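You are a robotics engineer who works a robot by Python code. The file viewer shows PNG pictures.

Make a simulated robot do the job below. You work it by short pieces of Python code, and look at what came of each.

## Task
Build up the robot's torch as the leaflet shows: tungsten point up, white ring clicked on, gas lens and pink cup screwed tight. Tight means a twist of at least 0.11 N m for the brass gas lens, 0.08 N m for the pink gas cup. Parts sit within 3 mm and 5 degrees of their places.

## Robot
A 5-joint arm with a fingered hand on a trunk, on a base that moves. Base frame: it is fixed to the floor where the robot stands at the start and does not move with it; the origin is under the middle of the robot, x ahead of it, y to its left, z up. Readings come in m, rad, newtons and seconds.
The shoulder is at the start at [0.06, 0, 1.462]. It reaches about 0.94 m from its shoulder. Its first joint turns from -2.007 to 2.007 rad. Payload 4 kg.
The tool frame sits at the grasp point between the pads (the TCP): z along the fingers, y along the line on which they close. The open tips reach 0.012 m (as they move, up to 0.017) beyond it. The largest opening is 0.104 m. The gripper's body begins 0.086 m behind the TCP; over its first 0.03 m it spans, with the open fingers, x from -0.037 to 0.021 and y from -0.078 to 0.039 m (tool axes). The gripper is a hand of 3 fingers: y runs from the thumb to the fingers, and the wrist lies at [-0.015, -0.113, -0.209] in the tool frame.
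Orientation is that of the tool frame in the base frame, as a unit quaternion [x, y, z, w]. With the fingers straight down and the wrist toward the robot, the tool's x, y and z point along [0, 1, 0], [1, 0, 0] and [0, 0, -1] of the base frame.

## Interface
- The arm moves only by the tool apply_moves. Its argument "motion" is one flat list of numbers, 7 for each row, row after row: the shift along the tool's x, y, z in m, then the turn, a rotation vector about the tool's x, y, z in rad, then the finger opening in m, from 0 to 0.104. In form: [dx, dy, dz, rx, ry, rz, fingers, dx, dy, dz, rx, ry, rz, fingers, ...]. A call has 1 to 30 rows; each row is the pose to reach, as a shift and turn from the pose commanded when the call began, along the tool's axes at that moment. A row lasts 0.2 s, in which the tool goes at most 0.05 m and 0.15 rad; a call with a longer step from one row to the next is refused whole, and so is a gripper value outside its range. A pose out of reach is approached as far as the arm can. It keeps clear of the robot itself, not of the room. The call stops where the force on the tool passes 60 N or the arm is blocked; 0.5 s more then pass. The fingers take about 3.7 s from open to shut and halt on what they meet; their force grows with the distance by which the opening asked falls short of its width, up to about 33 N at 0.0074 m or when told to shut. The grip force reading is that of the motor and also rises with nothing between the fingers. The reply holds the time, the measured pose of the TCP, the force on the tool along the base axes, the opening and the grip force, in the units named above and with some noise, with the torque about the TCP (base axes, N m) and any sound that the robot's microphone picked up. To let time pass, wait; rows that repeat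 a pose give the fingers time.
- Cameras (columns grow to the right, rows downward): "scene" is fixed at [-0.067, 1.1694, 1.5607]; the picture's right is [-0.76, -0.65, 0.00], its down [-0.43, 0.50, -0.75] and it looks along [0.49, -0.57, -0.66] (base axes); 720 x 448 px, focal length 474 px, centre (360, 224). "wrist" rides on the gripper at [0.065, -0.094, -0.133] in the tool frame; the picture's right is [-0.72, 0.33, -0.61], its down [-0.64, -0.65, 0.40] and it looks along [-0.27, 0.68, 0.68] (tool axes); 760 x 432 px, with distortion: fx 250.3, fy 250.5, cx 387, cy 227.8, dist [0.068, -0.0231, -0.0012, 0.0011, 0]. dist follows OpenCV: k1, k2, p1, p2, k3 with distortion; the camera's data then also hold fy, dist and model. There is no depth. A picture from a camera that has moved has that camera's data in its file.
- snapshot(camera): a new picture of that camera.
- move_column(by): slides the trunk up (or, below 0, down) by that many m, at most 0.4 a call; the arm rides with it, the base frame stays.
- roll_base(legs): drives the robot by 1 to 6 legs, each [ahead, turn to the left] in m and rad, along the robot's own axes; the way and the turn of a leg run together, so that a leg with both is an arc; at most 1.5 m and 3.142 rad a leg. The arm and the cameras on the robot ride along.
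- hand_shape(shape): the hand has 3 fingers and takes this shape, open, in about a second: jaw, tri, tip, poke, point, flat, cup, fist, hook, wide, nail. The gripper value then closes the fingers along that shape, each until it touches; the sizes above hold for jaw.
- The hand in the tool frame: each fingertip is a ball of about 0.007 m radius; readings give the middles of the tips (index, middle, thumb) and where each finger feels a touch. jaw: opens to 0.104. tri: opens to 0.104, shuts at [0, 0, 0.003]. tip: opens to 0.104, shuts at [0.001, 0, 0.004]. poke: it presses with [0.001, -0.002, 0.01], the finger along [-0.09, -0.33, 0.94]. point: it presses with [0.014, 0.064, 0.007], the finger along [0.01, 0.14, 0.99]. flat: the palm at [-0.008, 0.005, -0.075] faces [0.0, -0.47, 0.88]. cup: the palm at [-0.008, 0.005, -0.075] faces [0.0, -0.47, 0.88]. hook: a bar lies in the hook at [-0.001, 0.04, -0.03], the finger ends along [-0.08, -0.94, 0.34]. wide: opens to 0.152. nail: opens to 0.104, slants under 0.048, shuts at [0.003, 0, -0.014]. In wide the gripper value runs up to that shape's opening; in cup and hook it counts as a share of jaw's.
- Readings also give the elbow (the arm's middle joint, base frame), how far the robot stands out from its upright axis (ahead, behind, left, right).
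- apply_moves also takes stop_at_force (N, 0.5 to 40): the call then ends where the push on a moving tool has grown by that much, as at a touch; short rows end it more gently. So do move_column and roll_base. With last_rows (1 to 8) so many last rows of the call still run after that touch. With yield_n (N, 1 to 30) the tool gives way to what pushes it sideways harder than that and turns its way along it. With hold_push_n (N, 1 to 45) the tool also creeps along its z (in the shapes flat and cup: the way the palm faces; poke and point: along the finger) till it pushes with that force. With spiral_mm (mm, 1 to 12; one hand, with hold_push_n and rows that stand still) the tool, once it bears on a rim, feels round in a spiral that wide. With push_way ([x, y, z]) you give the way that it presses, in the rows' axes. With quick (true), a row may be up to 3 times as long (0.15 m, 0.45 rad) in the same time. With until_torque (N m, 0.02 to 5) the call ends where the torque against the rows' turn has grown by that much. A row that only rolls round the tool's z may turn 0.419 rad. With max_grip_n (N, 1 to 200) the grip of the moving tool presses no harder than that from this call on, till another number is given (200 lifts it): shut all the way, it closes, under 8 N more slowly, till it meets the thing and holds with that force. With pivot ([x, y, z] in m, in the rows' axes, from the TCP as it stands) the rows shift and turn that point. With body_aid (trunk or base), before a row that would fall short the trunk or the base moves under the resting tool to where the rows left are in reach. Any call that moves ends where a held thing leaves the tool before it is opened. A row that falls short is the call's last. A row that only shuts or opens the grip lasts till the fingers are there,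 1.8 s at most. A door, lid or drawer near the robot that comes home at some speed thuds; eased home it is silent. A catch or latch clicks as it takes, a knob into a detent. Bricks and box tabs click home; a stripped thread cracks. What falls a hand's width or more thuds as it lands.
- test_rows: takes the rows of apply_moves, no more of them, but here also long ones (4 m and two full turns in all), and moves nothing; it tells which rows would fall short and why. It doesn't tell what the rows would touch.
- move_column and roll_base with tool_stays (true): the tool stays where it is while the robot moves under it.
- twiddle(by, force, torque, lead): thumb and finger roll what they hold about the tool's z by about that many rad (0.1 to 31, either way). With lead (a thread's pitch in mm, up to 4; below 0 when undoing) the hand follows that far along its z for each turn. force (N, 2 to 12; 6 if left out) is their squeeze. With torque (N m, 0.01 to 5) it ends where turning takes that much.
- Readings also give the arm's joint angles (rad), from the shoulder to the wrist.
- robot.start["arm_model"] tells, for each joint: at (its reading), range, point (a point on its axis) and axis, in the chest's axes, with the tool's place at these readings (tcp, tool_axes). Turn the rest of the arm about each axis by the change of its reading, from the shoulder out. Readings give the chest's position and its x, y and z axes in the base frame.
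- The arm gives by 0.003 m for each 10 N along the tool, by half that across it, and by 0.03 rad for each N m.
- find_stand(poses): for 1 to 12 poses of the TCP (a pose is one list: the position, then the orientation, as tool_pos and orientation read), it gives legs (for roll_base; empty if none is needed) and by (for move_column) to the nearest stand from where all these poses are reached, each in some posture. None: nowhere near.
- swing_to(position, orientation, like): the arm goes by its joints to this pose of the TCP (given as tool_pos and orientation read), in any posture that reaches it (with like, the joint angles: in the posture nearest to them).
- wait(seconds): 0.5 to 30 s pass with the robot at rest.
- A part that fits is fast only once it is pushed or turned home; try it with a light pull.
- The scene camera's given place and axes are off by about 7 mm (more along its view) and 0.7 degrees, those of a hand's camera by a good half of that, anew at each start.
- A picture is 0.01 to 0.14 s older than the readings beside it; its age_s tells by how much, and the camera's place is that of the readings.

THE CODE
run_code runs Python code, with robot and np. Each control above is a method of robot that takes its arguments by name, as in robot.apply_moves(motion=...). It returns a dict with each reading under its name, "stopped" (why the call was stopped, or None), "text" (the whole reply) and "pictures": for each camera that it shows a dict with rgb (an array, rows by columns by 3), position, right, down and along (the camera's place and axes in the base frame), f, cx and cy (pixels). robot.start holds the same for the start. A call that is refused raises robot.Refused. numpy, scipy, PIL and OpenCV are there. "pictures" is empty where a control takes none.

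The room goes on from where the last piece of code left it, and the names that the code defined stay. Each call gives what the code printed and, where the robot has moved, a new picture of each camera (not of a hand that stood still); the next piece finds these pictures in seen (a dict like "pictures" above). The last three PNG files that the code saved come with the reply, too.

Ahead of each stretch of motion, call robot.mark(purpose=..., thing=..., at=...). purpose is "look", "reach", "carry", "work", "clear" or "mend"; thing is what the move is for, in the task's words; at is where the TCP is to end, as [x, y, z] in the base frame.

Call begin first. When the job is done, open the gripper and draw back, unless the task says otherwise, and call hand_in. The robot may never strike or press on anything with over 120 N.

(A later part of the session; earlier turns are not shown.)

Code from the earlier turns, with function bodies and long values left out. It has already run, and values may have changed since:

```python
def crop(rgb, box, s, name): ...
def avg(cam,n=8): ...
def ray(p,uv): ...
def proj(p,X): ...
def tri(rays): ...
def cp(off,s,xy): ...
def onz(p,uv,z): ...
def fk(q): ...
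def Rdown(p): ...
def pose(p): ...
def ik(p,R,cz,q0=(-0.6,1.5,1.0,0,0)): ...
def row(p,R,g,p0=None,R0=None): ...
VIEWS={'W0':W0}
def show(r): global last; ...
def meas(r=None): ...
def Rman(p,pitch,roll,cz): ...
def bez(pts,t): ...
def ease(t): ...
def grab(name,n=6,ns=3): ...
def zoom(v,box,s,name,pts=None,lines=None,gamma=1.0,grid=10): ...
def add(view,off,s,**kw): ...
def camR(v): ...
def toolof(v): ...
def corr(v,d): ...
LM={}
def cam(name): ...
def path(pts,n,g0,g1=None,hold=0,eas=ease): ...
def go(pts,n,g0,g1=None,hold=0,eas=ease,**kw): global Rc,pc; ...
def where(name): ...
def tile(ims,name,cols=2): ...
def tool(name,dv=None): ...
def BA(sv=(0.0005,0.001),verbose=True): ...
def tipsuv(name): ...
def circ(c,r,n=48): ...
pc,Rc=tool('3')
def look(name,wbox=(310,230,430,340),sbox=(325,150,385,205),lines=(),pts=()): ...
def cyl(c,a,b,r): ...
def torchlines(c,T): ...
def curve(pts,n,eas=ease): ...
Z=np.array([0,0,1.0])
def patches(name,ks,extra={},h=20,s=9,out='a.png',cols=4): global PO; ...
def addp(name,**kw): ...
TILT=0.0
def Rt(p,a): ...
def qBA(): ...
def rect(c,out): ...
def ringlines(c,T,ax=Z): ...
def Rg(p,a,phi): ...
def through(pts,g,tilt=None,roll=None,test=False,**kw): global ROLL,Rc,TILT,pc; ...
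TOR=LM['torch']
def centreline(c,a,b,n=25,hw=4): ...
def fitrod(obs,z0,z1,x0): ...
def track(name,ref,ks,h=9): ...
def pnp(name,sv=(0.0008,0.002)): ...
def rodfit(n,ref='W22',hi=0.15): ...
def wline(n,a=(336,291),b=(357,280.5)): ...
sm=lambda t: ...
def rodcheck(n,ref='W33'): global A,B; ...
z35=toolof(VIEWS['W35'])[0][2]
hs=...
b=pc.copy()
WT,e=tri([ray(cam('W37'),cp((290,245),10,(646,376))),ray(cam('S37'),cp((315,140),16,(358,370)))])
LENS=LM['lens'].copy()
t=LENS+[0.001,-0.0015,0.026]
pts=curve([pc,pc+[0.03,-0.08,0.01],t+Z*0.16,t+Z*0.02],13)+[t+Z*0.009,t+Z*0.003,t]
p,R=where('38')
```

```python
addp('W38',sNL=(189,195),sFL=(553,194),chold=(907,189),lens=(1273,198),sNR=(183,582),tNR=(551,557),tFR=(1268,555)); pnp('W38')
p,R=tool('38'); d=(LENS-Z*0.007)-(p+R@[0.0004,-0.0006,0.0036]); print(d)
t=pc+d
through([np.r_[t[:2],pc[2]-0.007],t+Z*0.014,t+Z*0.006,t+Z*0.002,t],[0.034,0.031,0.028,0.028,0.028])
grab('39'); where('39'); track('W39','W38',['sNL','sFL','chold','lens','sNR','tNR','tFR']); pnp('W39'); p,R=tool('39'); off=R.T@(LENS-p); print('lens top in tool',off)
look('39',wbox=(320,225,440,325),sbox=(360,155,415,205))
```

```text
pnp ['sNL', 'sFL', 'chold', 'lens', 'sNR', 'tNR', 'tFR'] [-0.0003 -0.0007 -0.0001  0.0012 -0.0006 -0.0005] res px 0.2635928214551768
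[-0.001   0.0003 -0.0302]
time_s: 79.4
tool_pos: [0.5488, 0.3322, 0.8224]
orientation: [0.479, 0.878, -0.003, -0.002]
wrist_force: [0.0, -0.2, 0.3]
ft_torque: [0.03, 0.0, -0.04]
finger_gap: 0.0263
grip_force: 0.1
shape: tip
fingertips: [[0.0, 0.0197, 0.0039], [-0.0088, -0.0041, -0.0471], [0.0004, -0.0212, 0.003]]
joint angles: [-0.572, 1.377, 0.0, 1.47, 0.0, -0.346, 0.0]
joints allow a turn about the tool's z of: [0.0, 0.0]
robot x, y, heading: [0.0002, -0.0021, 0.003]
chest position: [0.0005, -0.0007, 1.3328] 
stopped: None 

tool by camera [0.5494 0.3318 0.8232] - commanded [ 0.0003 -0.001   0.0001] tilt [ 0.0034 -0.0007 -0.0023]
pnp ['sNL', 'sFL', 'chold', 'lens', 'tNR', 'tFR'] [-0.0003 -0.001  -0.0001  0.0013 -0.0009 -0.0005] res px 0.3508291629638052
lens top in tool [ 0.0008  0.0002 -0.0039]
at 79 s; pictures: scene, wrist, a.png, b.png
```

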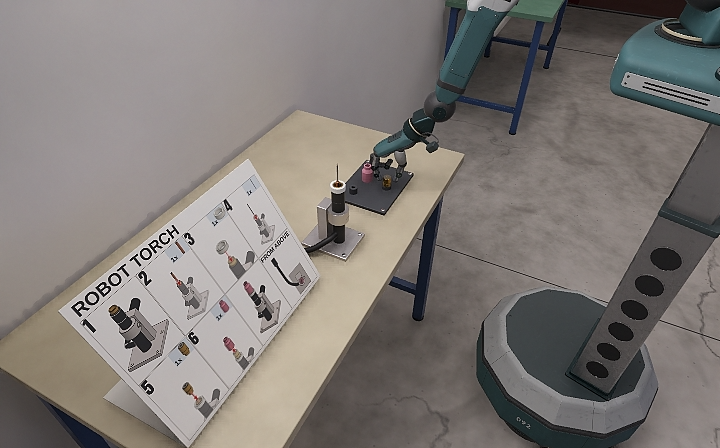

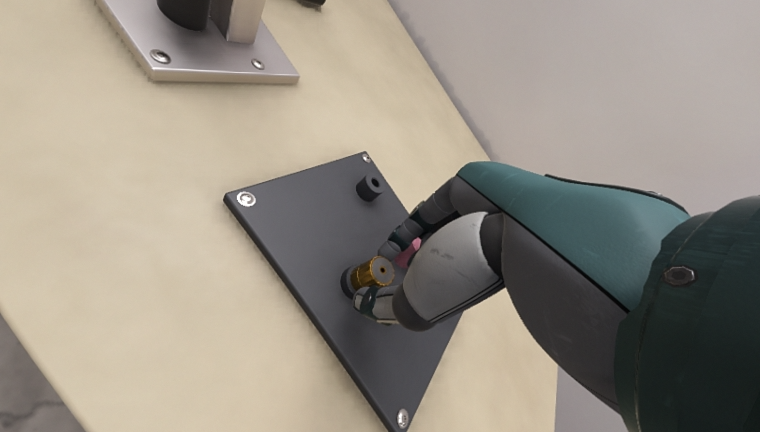

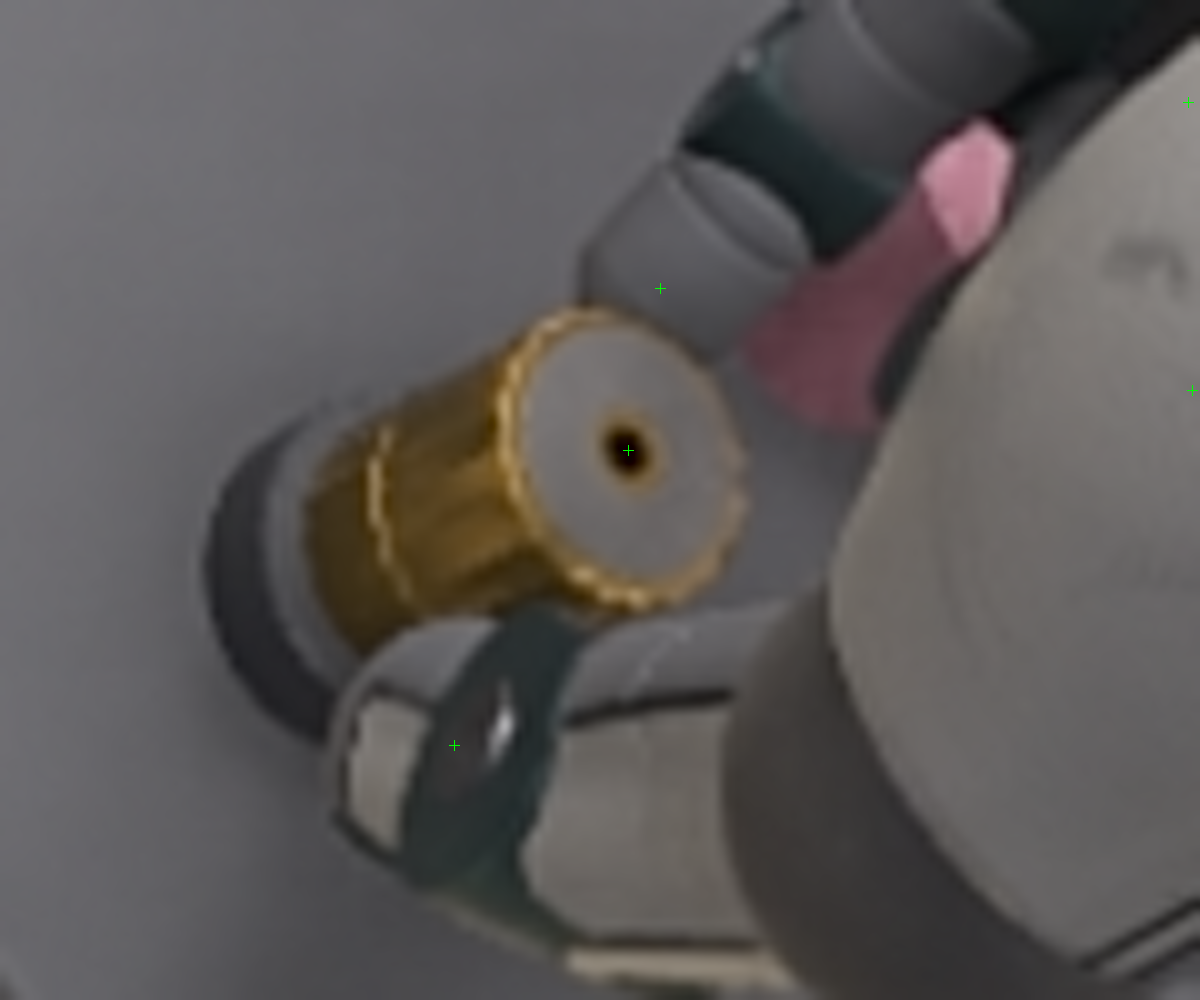

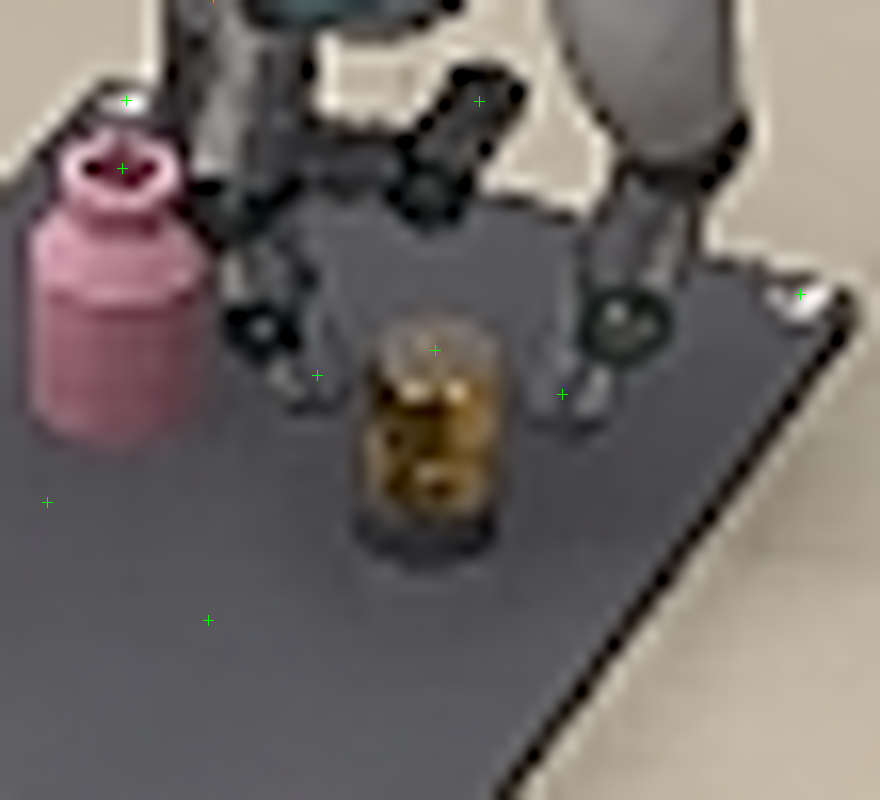

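```python
t=pc+Rdown(pc)@[0.0002,0.0009,0]
through([t]*4,0.0,max_grip_n=8)
grab('40'); where('40')
robot.mark(purpose='carry',thing='brass gas lens',at=[0.507,0.569,0.982])
through([t+Z*0.004,t+Z*0.012,t+Z*0.025],0.0)
grab('41'); p,R=where('41')
tile([zoom(VIEWS[k],(335,235,415,315),10,None,gamma=0.7) for k in ('W40','W41')],'a.png',2)
tile([zoom(VIEWS[k],(365,150,410,200),16,None,gamma=0.7) for k in ('S40','S41')],'b.png',2)
```

```text
time_s: 81.4
tool_pos: [0.5496, 0.3339, 0.8221]
orientation: [0.479, 0.878, -0.003, -0.002]
wrist_force: [-0.3, 0.1, 0.7]
mean force: [0.18, -0.04, -0.02]
ft_torque: [-0.01, 0.0, 0.02]
finger_gap: 0.0176
grip_force: 8.5
shape: tip
fingertips: [[0.0001, 0.0139, 0.0046], [-0.0086, -0.0031, -0.0564], [-0.0005, -0.0157, 0.0028]]
touch: [[0.0009, 0.009, 0.0044], -, [-0.0001, -0.0113, 0.0026]]
joint angles: [-0.572, 1.381, 0.0, 1.464, 0.0, -0.342, 0.0]
joints allow a turn about the tool's z of: [0.0, 0.0]
robot x, y, heading: [0.0002, -0.0021, 0.003]
chest position: [0.0005, -0.0006, 1.3328] 
stopped: None 

tool by camera [0.5507 0.333  0.8241] - commanded [ 0.0009 -0.0004  0.0009] tilt [ 0.0017 -0.0004 -0.0041]
time_s: 82.4
tool_pos: [0.5505, 0.3343, 0.8494]
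orientation: [0.479, 0.878, -0.002, -0.001]
wrist_force: [0.9, 0.2, -1.5]
ft_torque: [0.01, 0.03, -0.01]
finger_gap: 0.0176
grip_force: 7.6
shape: tip
fingertips: [[0.0001, 0.0139, 0.0046], [-0.0083, -0.002, -0.0592], [-0.0005, -0.0157, 0.0028]]
touch: [[0.0006, 0.0088, 0.0049], -, [0.0003, -0.0105, 0.0032]]
joint angles: [-0.572, 1.307, 0.0, 1.525, 0.0, -0.333, 0.0]
joints allow a turn about the tool's z of: [0.0, 0.0]
robot x, y, heading: [0.0002, -0.0021, 0.003]
chest position: [0.0003, -0.0007, 1.3328] 
stopped: None 

tool by camera [0.5492 0.3335 0.8497] - commanded [-0.0005  0.0001  0.0015] tilt [ 0.0042 -0.0007 -0.0017]
at 82 s; pictures: scene, wrist, a.png, b.png
```

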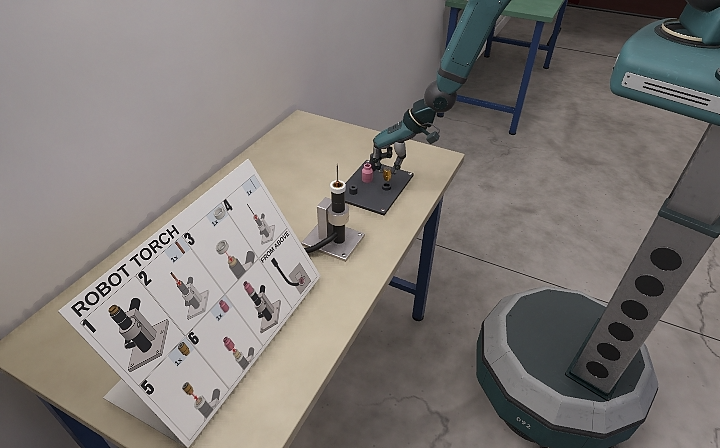

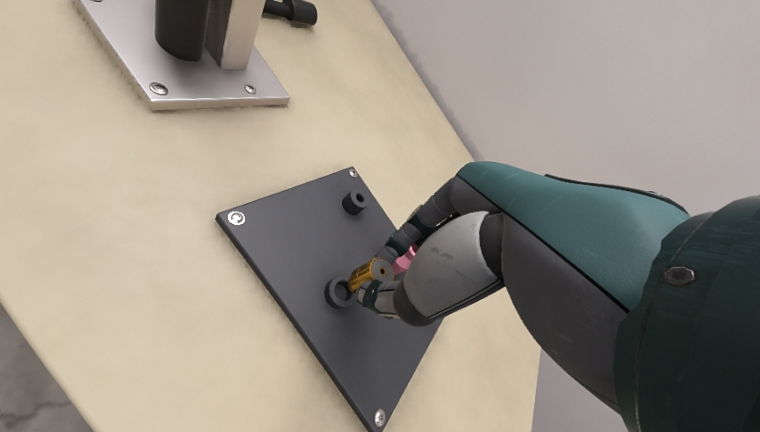

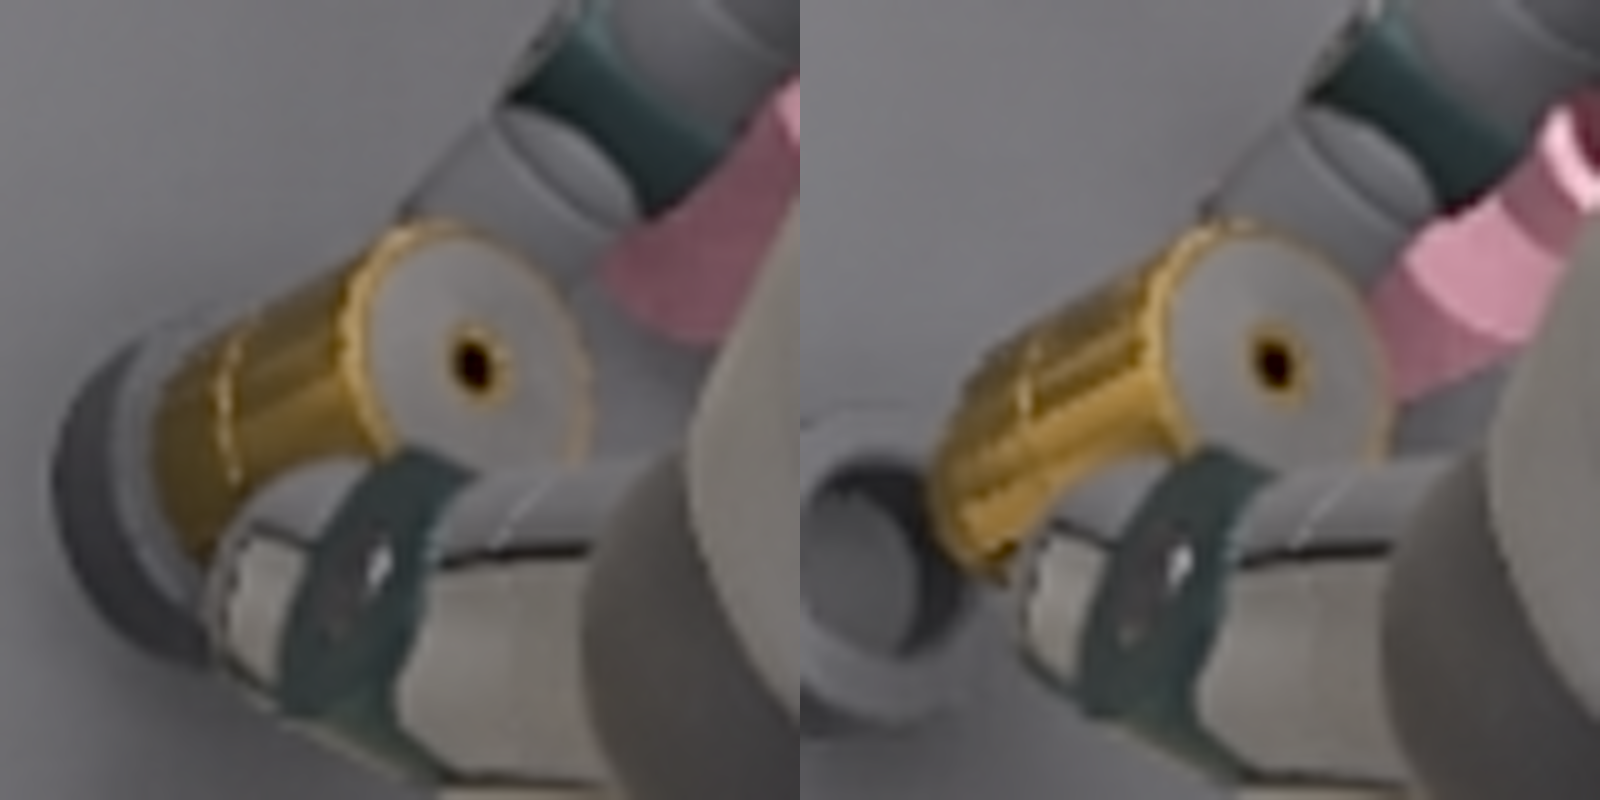

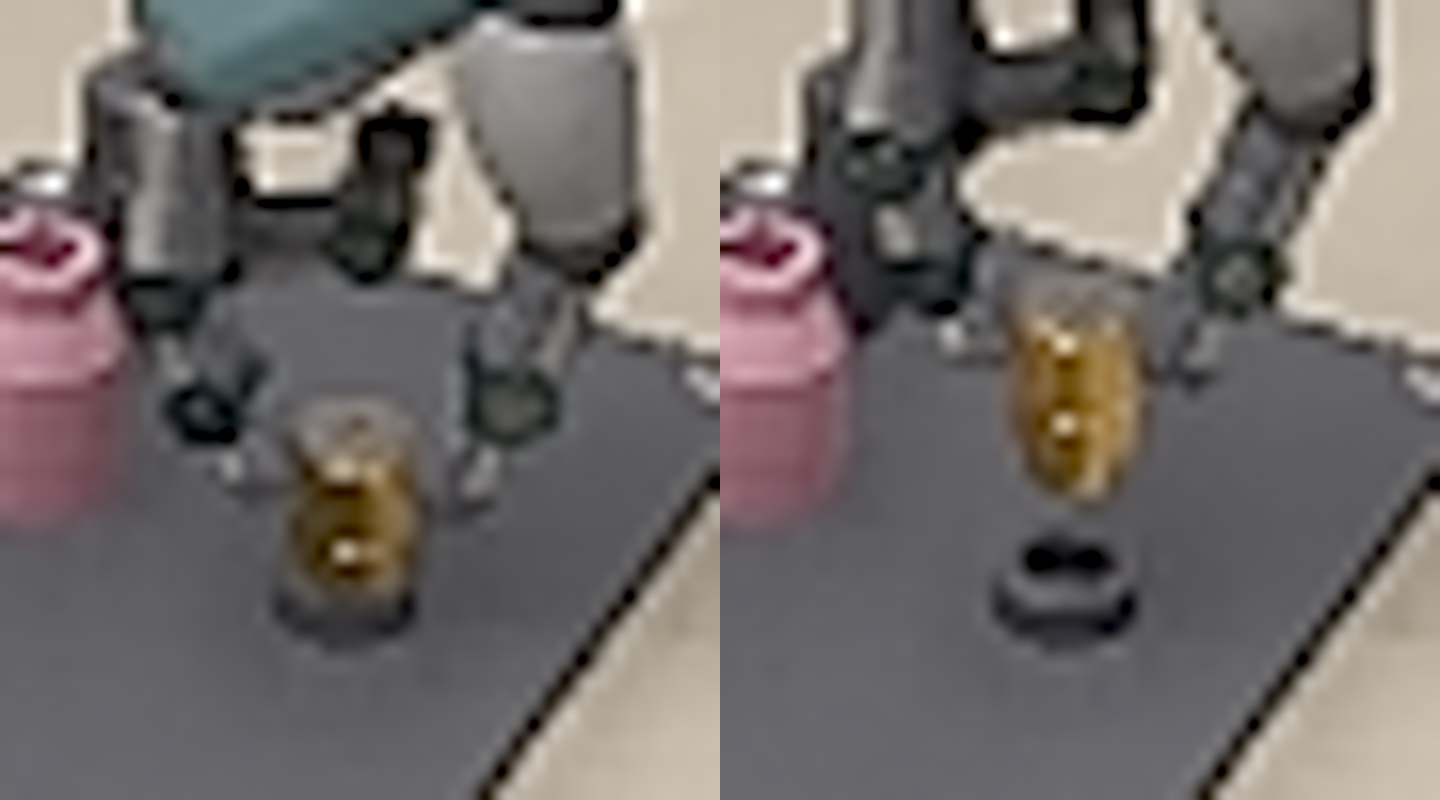

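```python
LT=np.array([0.0008,-0.0005,-0.0035])
t=WT+Z*0.038; t=t-Rdown(t)@[LT[0],LT[1],0]+[0.0014,-0.0008,0]
pts=curve([pc,np.r_[pc[:2],1.04],t+[0.012,-0.05,0.06],t+Z*0.014],14,sm)+[t+Z*0.007,t+Z*0.002,t]
through(pts,0.0)
grab('42',n=8); p,R=where('42')
look('42',wbox=(300,235,420,325),sbox=(315,135,360,200))
track('W42','W37',['tNR','tNL','sFL']); track('W42','W37',['torch'],h=13); pnp('W42')
```

```text
time_s: 86.1
tool_pos: [0.5065, 0.5696, 1.0455]
orientation: [0.337, 0.942, -0.001, 0.0]
wrist_force: [0.2, -0.5, -0.1]
ft_torque: [0.04, -0.02, 0.0]
finger_gap: 0.0177
grip_force: 8.0
shape: tip
fingertips: [[0.0001, 0.0139, 0.0046], [-0.0083, -0.002, -0.0592], [-0.0005, -0.0157, 0.0028]]
touch: [[-0.0006, 0.0102, 0.0041], -, [0.0005, -0.0106, 0.0031]]
joint angles: [-0.885, 1.082, 0.0, 1.201, 0.0, 0.215, 0.0]
joints allow a turn about the tool's z of: [0.0, 0.0]
robot x, y, heading: [0.0002, -0.0021, 0.003]
chest position: [0.0005, -0.0005, 1.3328] 
stopped: None 

tool by camera [0.5057 0.5697 1.0467] - commanded [-0.0019  0.0008  0.0004] tilt [-0.0004  0.0007  0.0001]
pnp ['tNR', 'tNL', 'sFL', 'torch'] [ 0.0009  0.0009 -0.0003 -0.0006  0.0019 -0.0009] res px 0.19497161361147164
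at 86 s; pictures: scene, wrist, a.png, b.png
```

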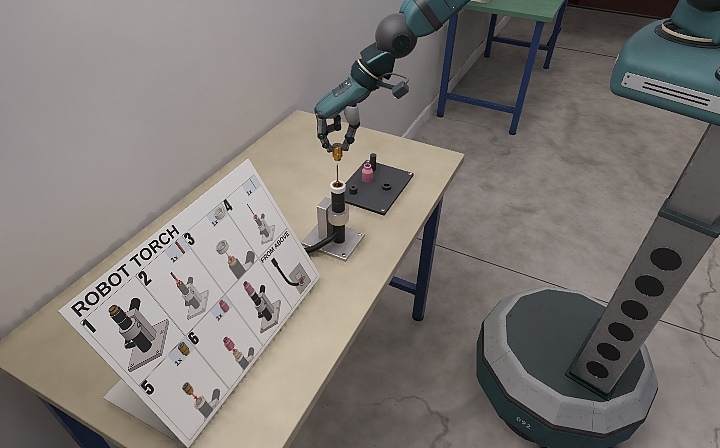

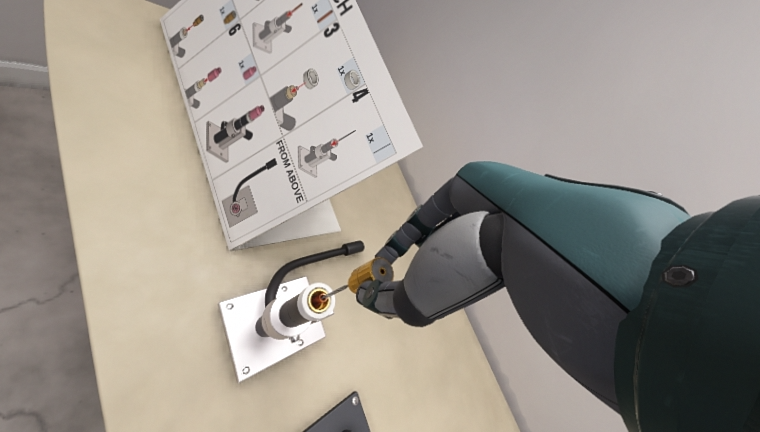

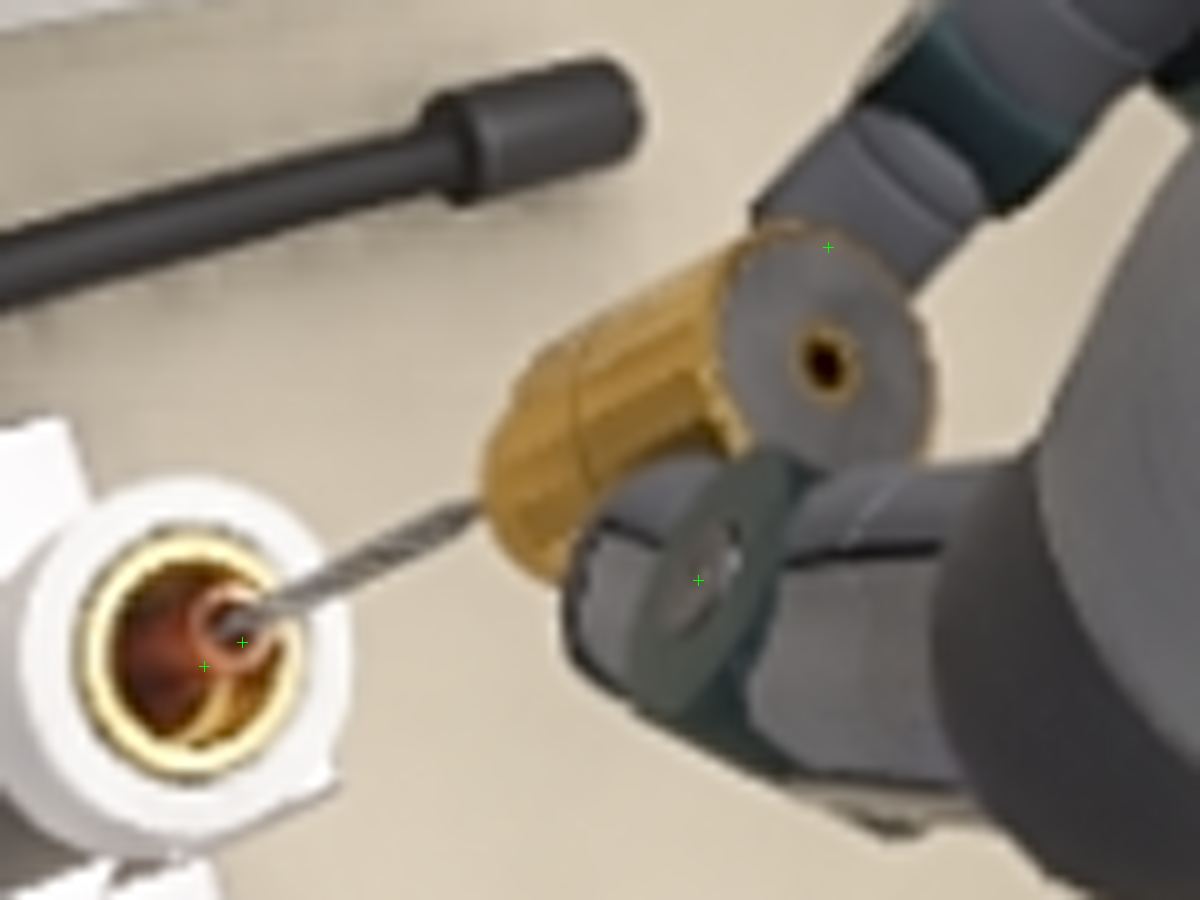

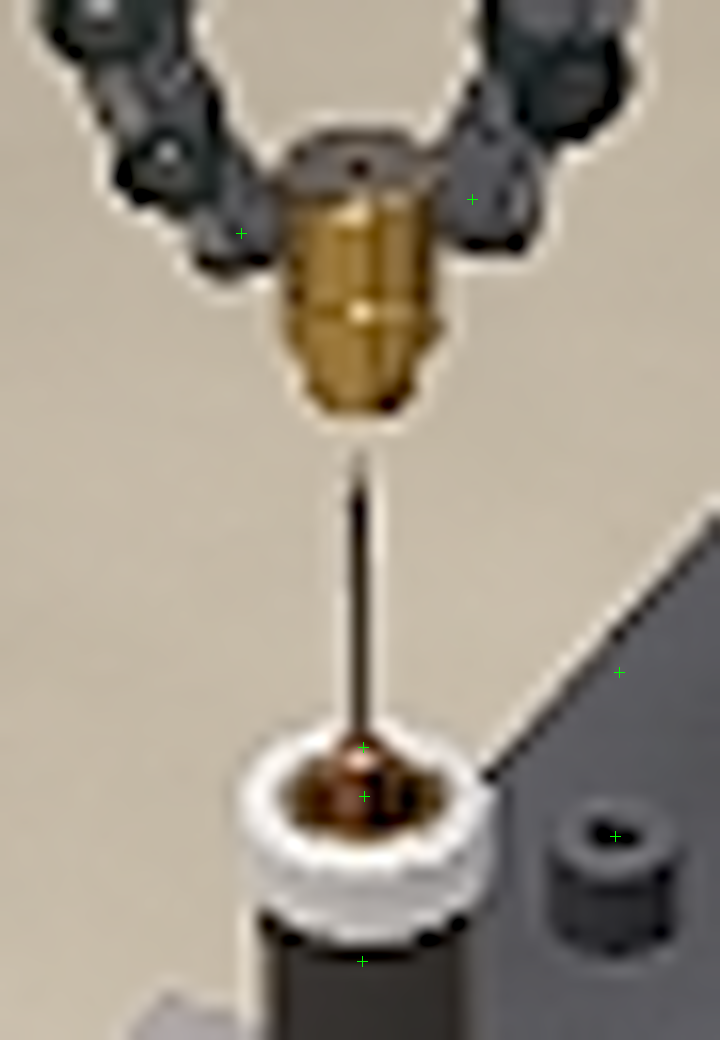

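```python
p,R=tool('42'); cw,cs=cam('W42'),cam('S42')
T,e=tri([ray(cw,cp((300,235),10,(825,364))),ray(cs,cp((315,135),16,(357,166)))]); print('top',R.T@(T-p),e,'vs tip',T-WT,'vs torch',T-TOR)
Bq,e=tri([ray(cw,cp((300,235),10,(565,492))),ray(cs,cp((315,135),16,(360,388)))]); print('bottom',R.T@(Bq-p),e,'vs tip',Bq-WT)
def lenslines(c,T,ax=Z): return cyl(c,T,T-ax*0.026,0.0103)+cyl(c,T-ax*0.026,T-ax*0.036,0.0072)
tile([zoom(cw,(325,240,405,320),10,None,lines=lenslines(cw,T),pts=proj(cw,WT)),zoom(cs,(321,138,353,170),25,None,lines=lenslines(cs,T),pts=proj(cs,WT))],'a.png')
```

```text
top [ 0.0004 -0.0004 -0.0029] [0.0004, 0.0004] vs tip [ 0.0007 -0.0014  0.0419] vs torch [ 0.     -0.0011  0.0978]
bottom [-0.     -0.0003  0.0307] [0.0002, 0.0002] vs tip [ 0.0011 -0.0016  0.0084]
at 86 s; pictures: a.png
```

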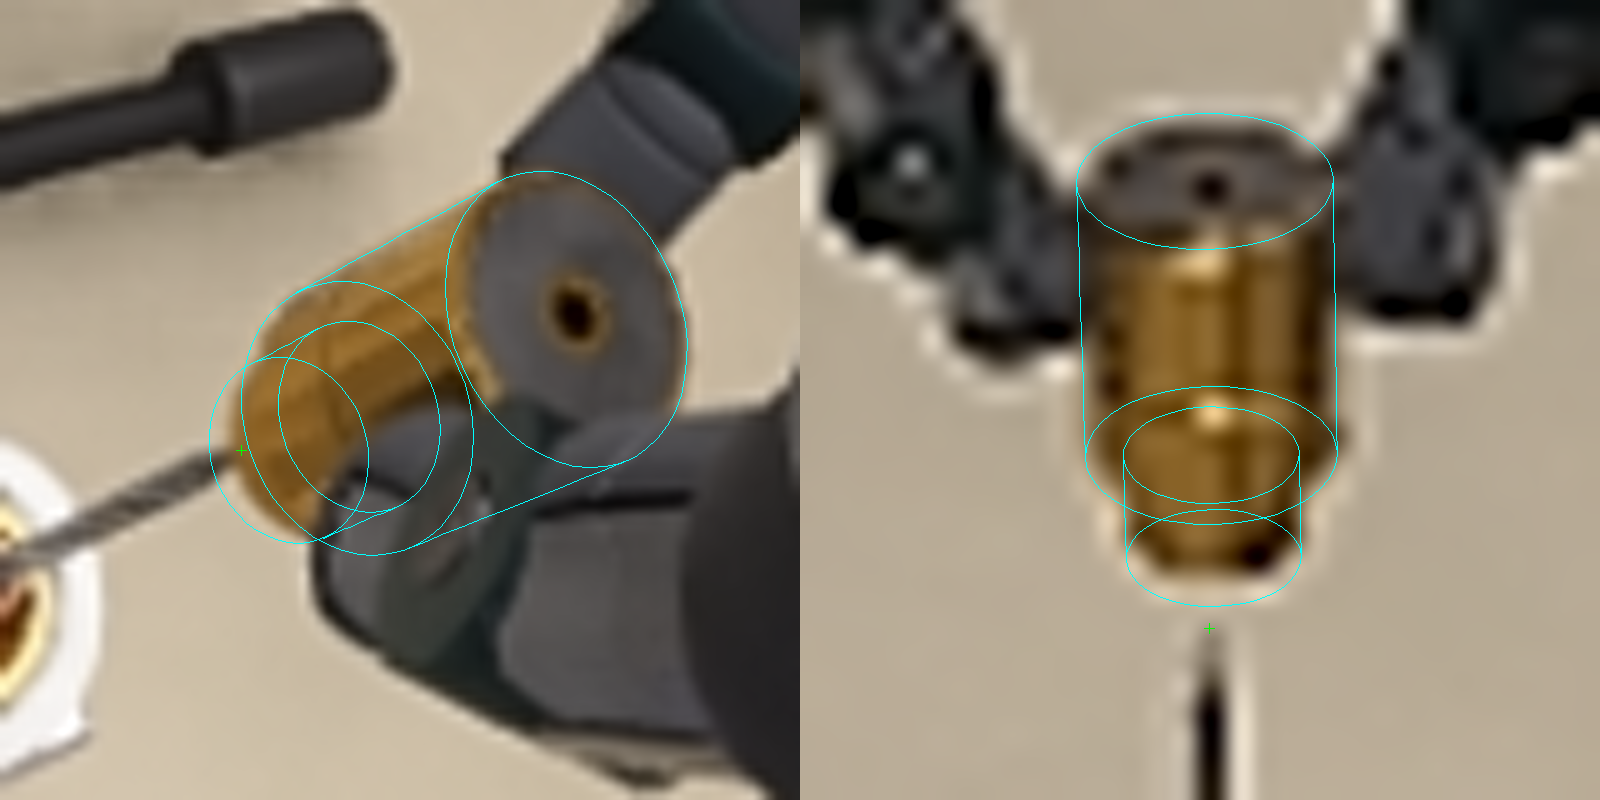

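```python
b=pc+[-0.0004,0.0012,0]; z42=toolof(VIEWS['W42'])[0][2]; c42=pc[2]
r=through([b-Z*h for h in (0.004,0.009,0.014,0.019,0.024,0.029,0.034,0.039,0.044,0.049,0.052)],0.0,stop_at_force=2.5)
grab('43',n=8); p,R=where('43'); print('went',z42-p[2])
track('W43','W37',['tNR','tNL','sFL']); pnp('W43')
look('43',wbox=(310,235,430,325),sbox=(315,145,360,205))
```

```text
time_s: 88.8
tool_pos: [0.5065, 0.5705, 0.9948]
orientation: [0.337, 0.942, -0.001, 0.0]
wrist_force: [-0.3, 0.0, -1.1]
ft_torque: [0.03, 0.02, -0.01]
finger_gap: 0.0176
grip_force: 8.7
shape: tip
fingertips: [[0.0001, 0.0139, 0.0046], [-0.0083, -0.002, -0.0592], [0.001, -0.0167, 0.0023]]
touch: [[0.0006, 0.0101, 0.0045], -, [0.0006, -0.0095, 0.0034]]
joint angles: [-0.887, 1.196, 0.0, 1.14, 0.0, 0.164, 0.0]
joints allow a turn about the tool's z of: [0.0, 0.0]
robot x, y, heading: [0.0002, -0.0021, 0.003]
chest position: [0.0006, -0.0004, 1.3328] 
stopped: None 

tool by camera [0.5069 0.5703 0.9957] - commanded [-0.0003  0.0002  0.0014] tilt [ 0.0024 -0.0013  0.0005]
went 0.051032863035854525
pnp ['tNR', 'tNL', 'sFL'] [ 0.0002 -0.0003 -0.0002  0.0002  0.0005 -0.0002] res px 0.1026365507921696
at 89 s; pictures: scene, wrist, a.png, b.png
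```

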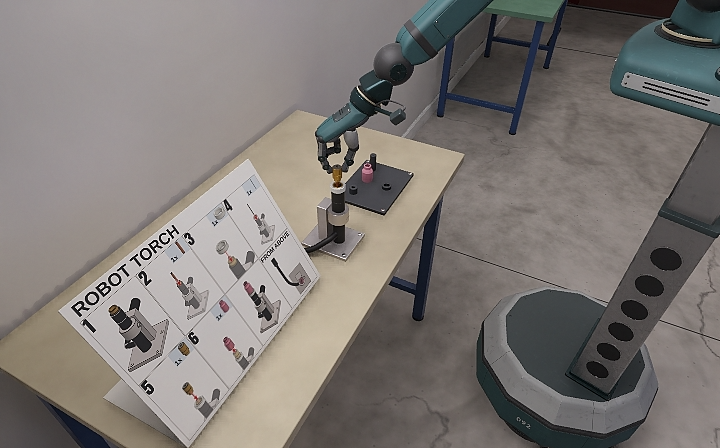

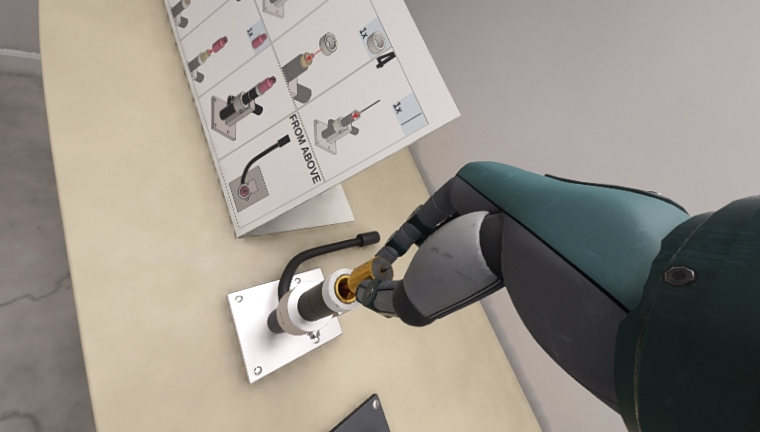

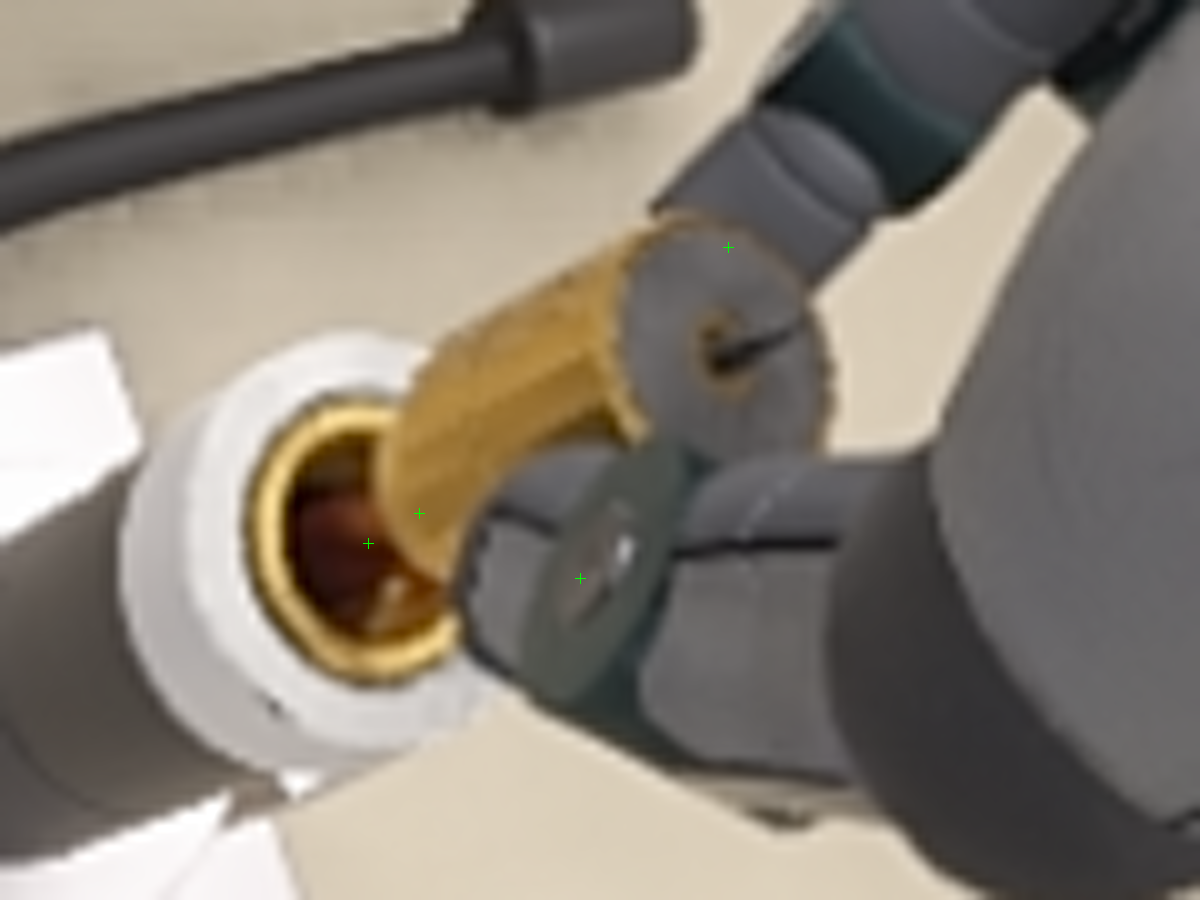

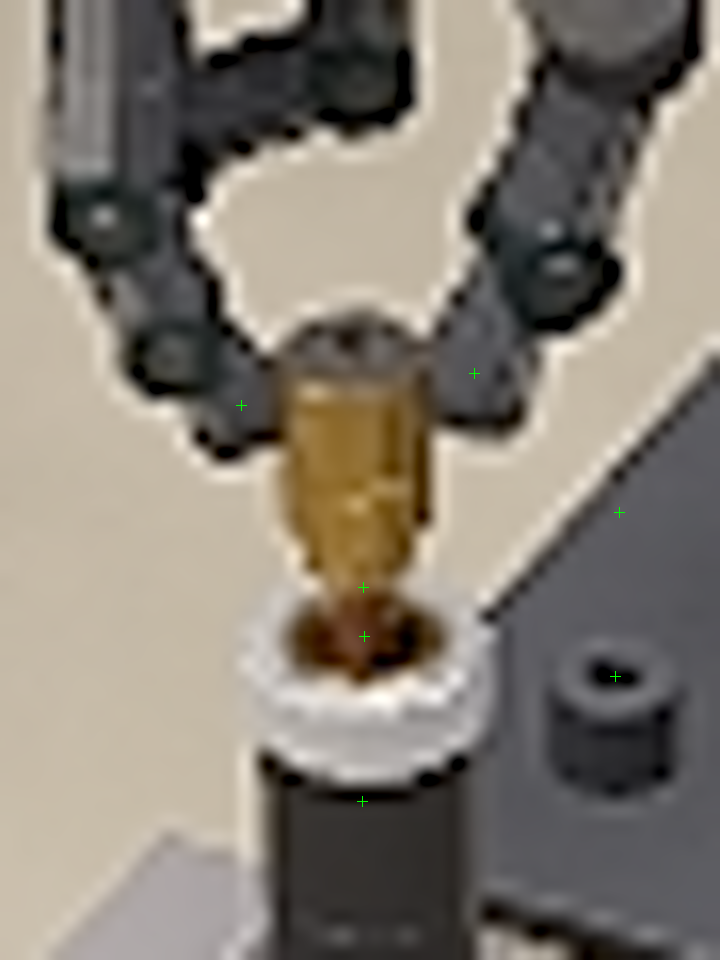

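```python
print(tool('43')[0])
b=pc+[-0.0003,-0.0007,0]
r=through([b-Z*h for h in (0.003,0.006,0.009,0.011,0.013,0.0145,0.016,0.0175,0.019,0.0205,0.022)],0.0,stop_at_force=3)
grab('44',n=8); p,R=where('44'); print('went',z42-p[2])
track('W44','W37',['tNR','tNL','sFL']); pnp('W44'); print(tool('44')[0])
look('44',wbox=(315,230,435,320),sbox=(315,145,360,205))
```

```text
[0.507  0.5705 0.9961]
time_s: 91.3
tool_pos: [0.5075, 0.5692, 0.9789]
orientation: [0.337, 0.942, -0.001, 0.0]
wrist_force: [0.1, -0.2, 0.6]
ft_torque: [0.0, -0.01, -0.03]
finger_gap: 0.0171
grip_force: 8.1
shape: tip
fingertips: [[0.0001, 0.0139, 0.0046], [-0.0083, -0.002, -0.0592], [-0.0002, -0.0159, 0.0029]]
touch: [[0.0002, 0.0091, 0.0042], -, [0.0007, -0.0104, 0.0035]]
joint angles: [-0.887, 1.229, 0.0, 1.121, 0.0, 0.148, 0.0]
joints allow a turn about the tool's z of: [0.0, 0.0]
robot x, y, heading: [0.0002, -0.0021, 0.003]
chest position: [0.0004, -0.0007, 1.3328]
stopped in row 10: the force on the tool changed by as much as was asked; the commanded pose now lies on the row's line, as far along as the tool got 
stopped: stopped in row 10: the force on the tool changed by as much as was asked; the commanded pose now lies on the row's line, as far along as the tool got 

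tool by camera [0.5054 0.5701 0.9797] - commanded [-0.0015  0.0007  0.0075] tilt [-0.0004  0.0001  0.0016]
went 0.06696028443460966
pnp ['tNR', 'tNL', 'sFL'] [ 0.0009 -0.0001 -0.0004 -0.0008  0.0021 -0.0011] res px 0.17442574557082935
[0.5061 0.5696 0.9808]
at 91 s; pictures: scene, wrist, a.png, b.png
```

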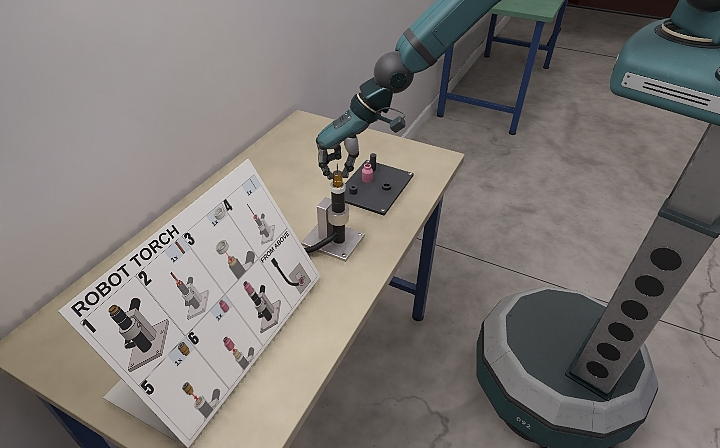

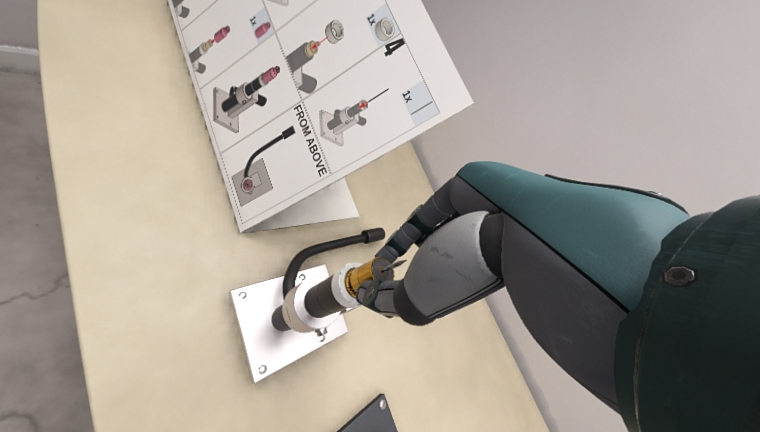

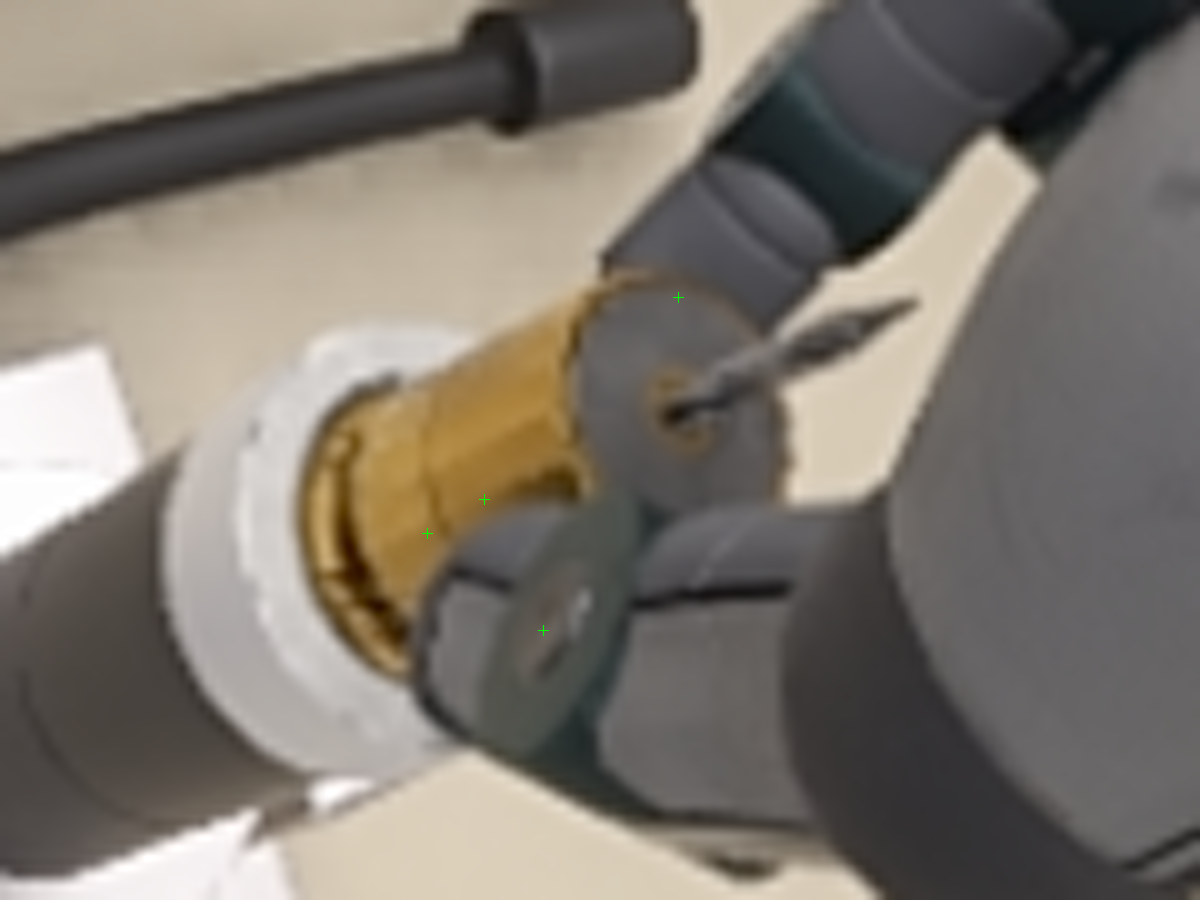

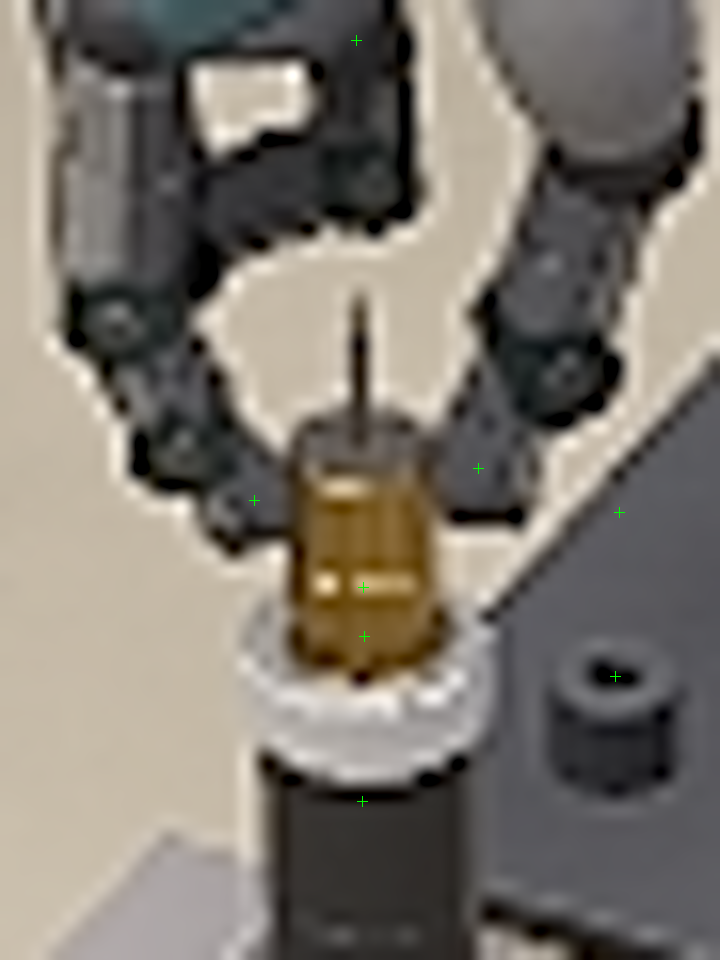

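```python
robot.mark(purpose='work',thing='brass gas lens',at=[0.506,0.5695,0.975])
def lenstop(n,uv=None):
    track('W'+n,'W37',['tNR','tNL','sFL']); pnp('W'+n)
show(robot.twiddle(by=6.28,force=8,torque=0.15,lead=1.5))
grab('45',n=8); p,R=where('45'); lenstop('45'); print(tool('45')[0])
def pair(a,b,wbox=(325,235,415,315),sbox=(320,155,356,200)):
    tile([zoom(VIEWS['W'+k],wbox,9,None,gamma=0.8) for k in (a,b)],'a.png',2)
    tile([zoom(VIEWS['S'+k],sbox,20,None,gamma=0.8) for k in (a,b)],'b.png',2)
pair('44','45')
```

```text
time_s: 109.8
tool_pos: [0.5058, 0.5717, 0.9781]
orientation: [0.337, 0.942, -0.001, 0.0]
wrist_force: [-0.1, -1.0, -1.4]
ft_torque: [-0.01, -0.01, -0.02]
finger_gap: 0.024
grip_force: 0.0
shape: tip
fingertips: [[0.0068, 0.0176, 0.0039], [-0.0079, -0.0038, -0.0512], [-0.0063, -0.0191, 0.0035]]
joint angles: [-0.887, 1.23, 0.0, 1.121, 0.0, 0.147, 0.0]
robot x, y, heading: [0.0002, -0.0021, 0.003]
chest position: [0.0004, -0.0006, 1.3328]
fingers rolled: 6.266
strokes: 9 
stopped: None 

tool by camera [0.5058 0.5691 0.9791] - commanded [-0.0012 -0.0003  0.0069] tilt [ 0.0005  0.0008 -0.0004]
pnp ['tNR', 'tNL', 'sFL'] [ 0.0005 -0.0006 -0.0004  0.0003  0.0013 -0.0003] res px 0.1631782547202647
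[0.506  0.5694 0.98  ]
at 110 s; pictures: scene, wrist, a.png, b.png
```

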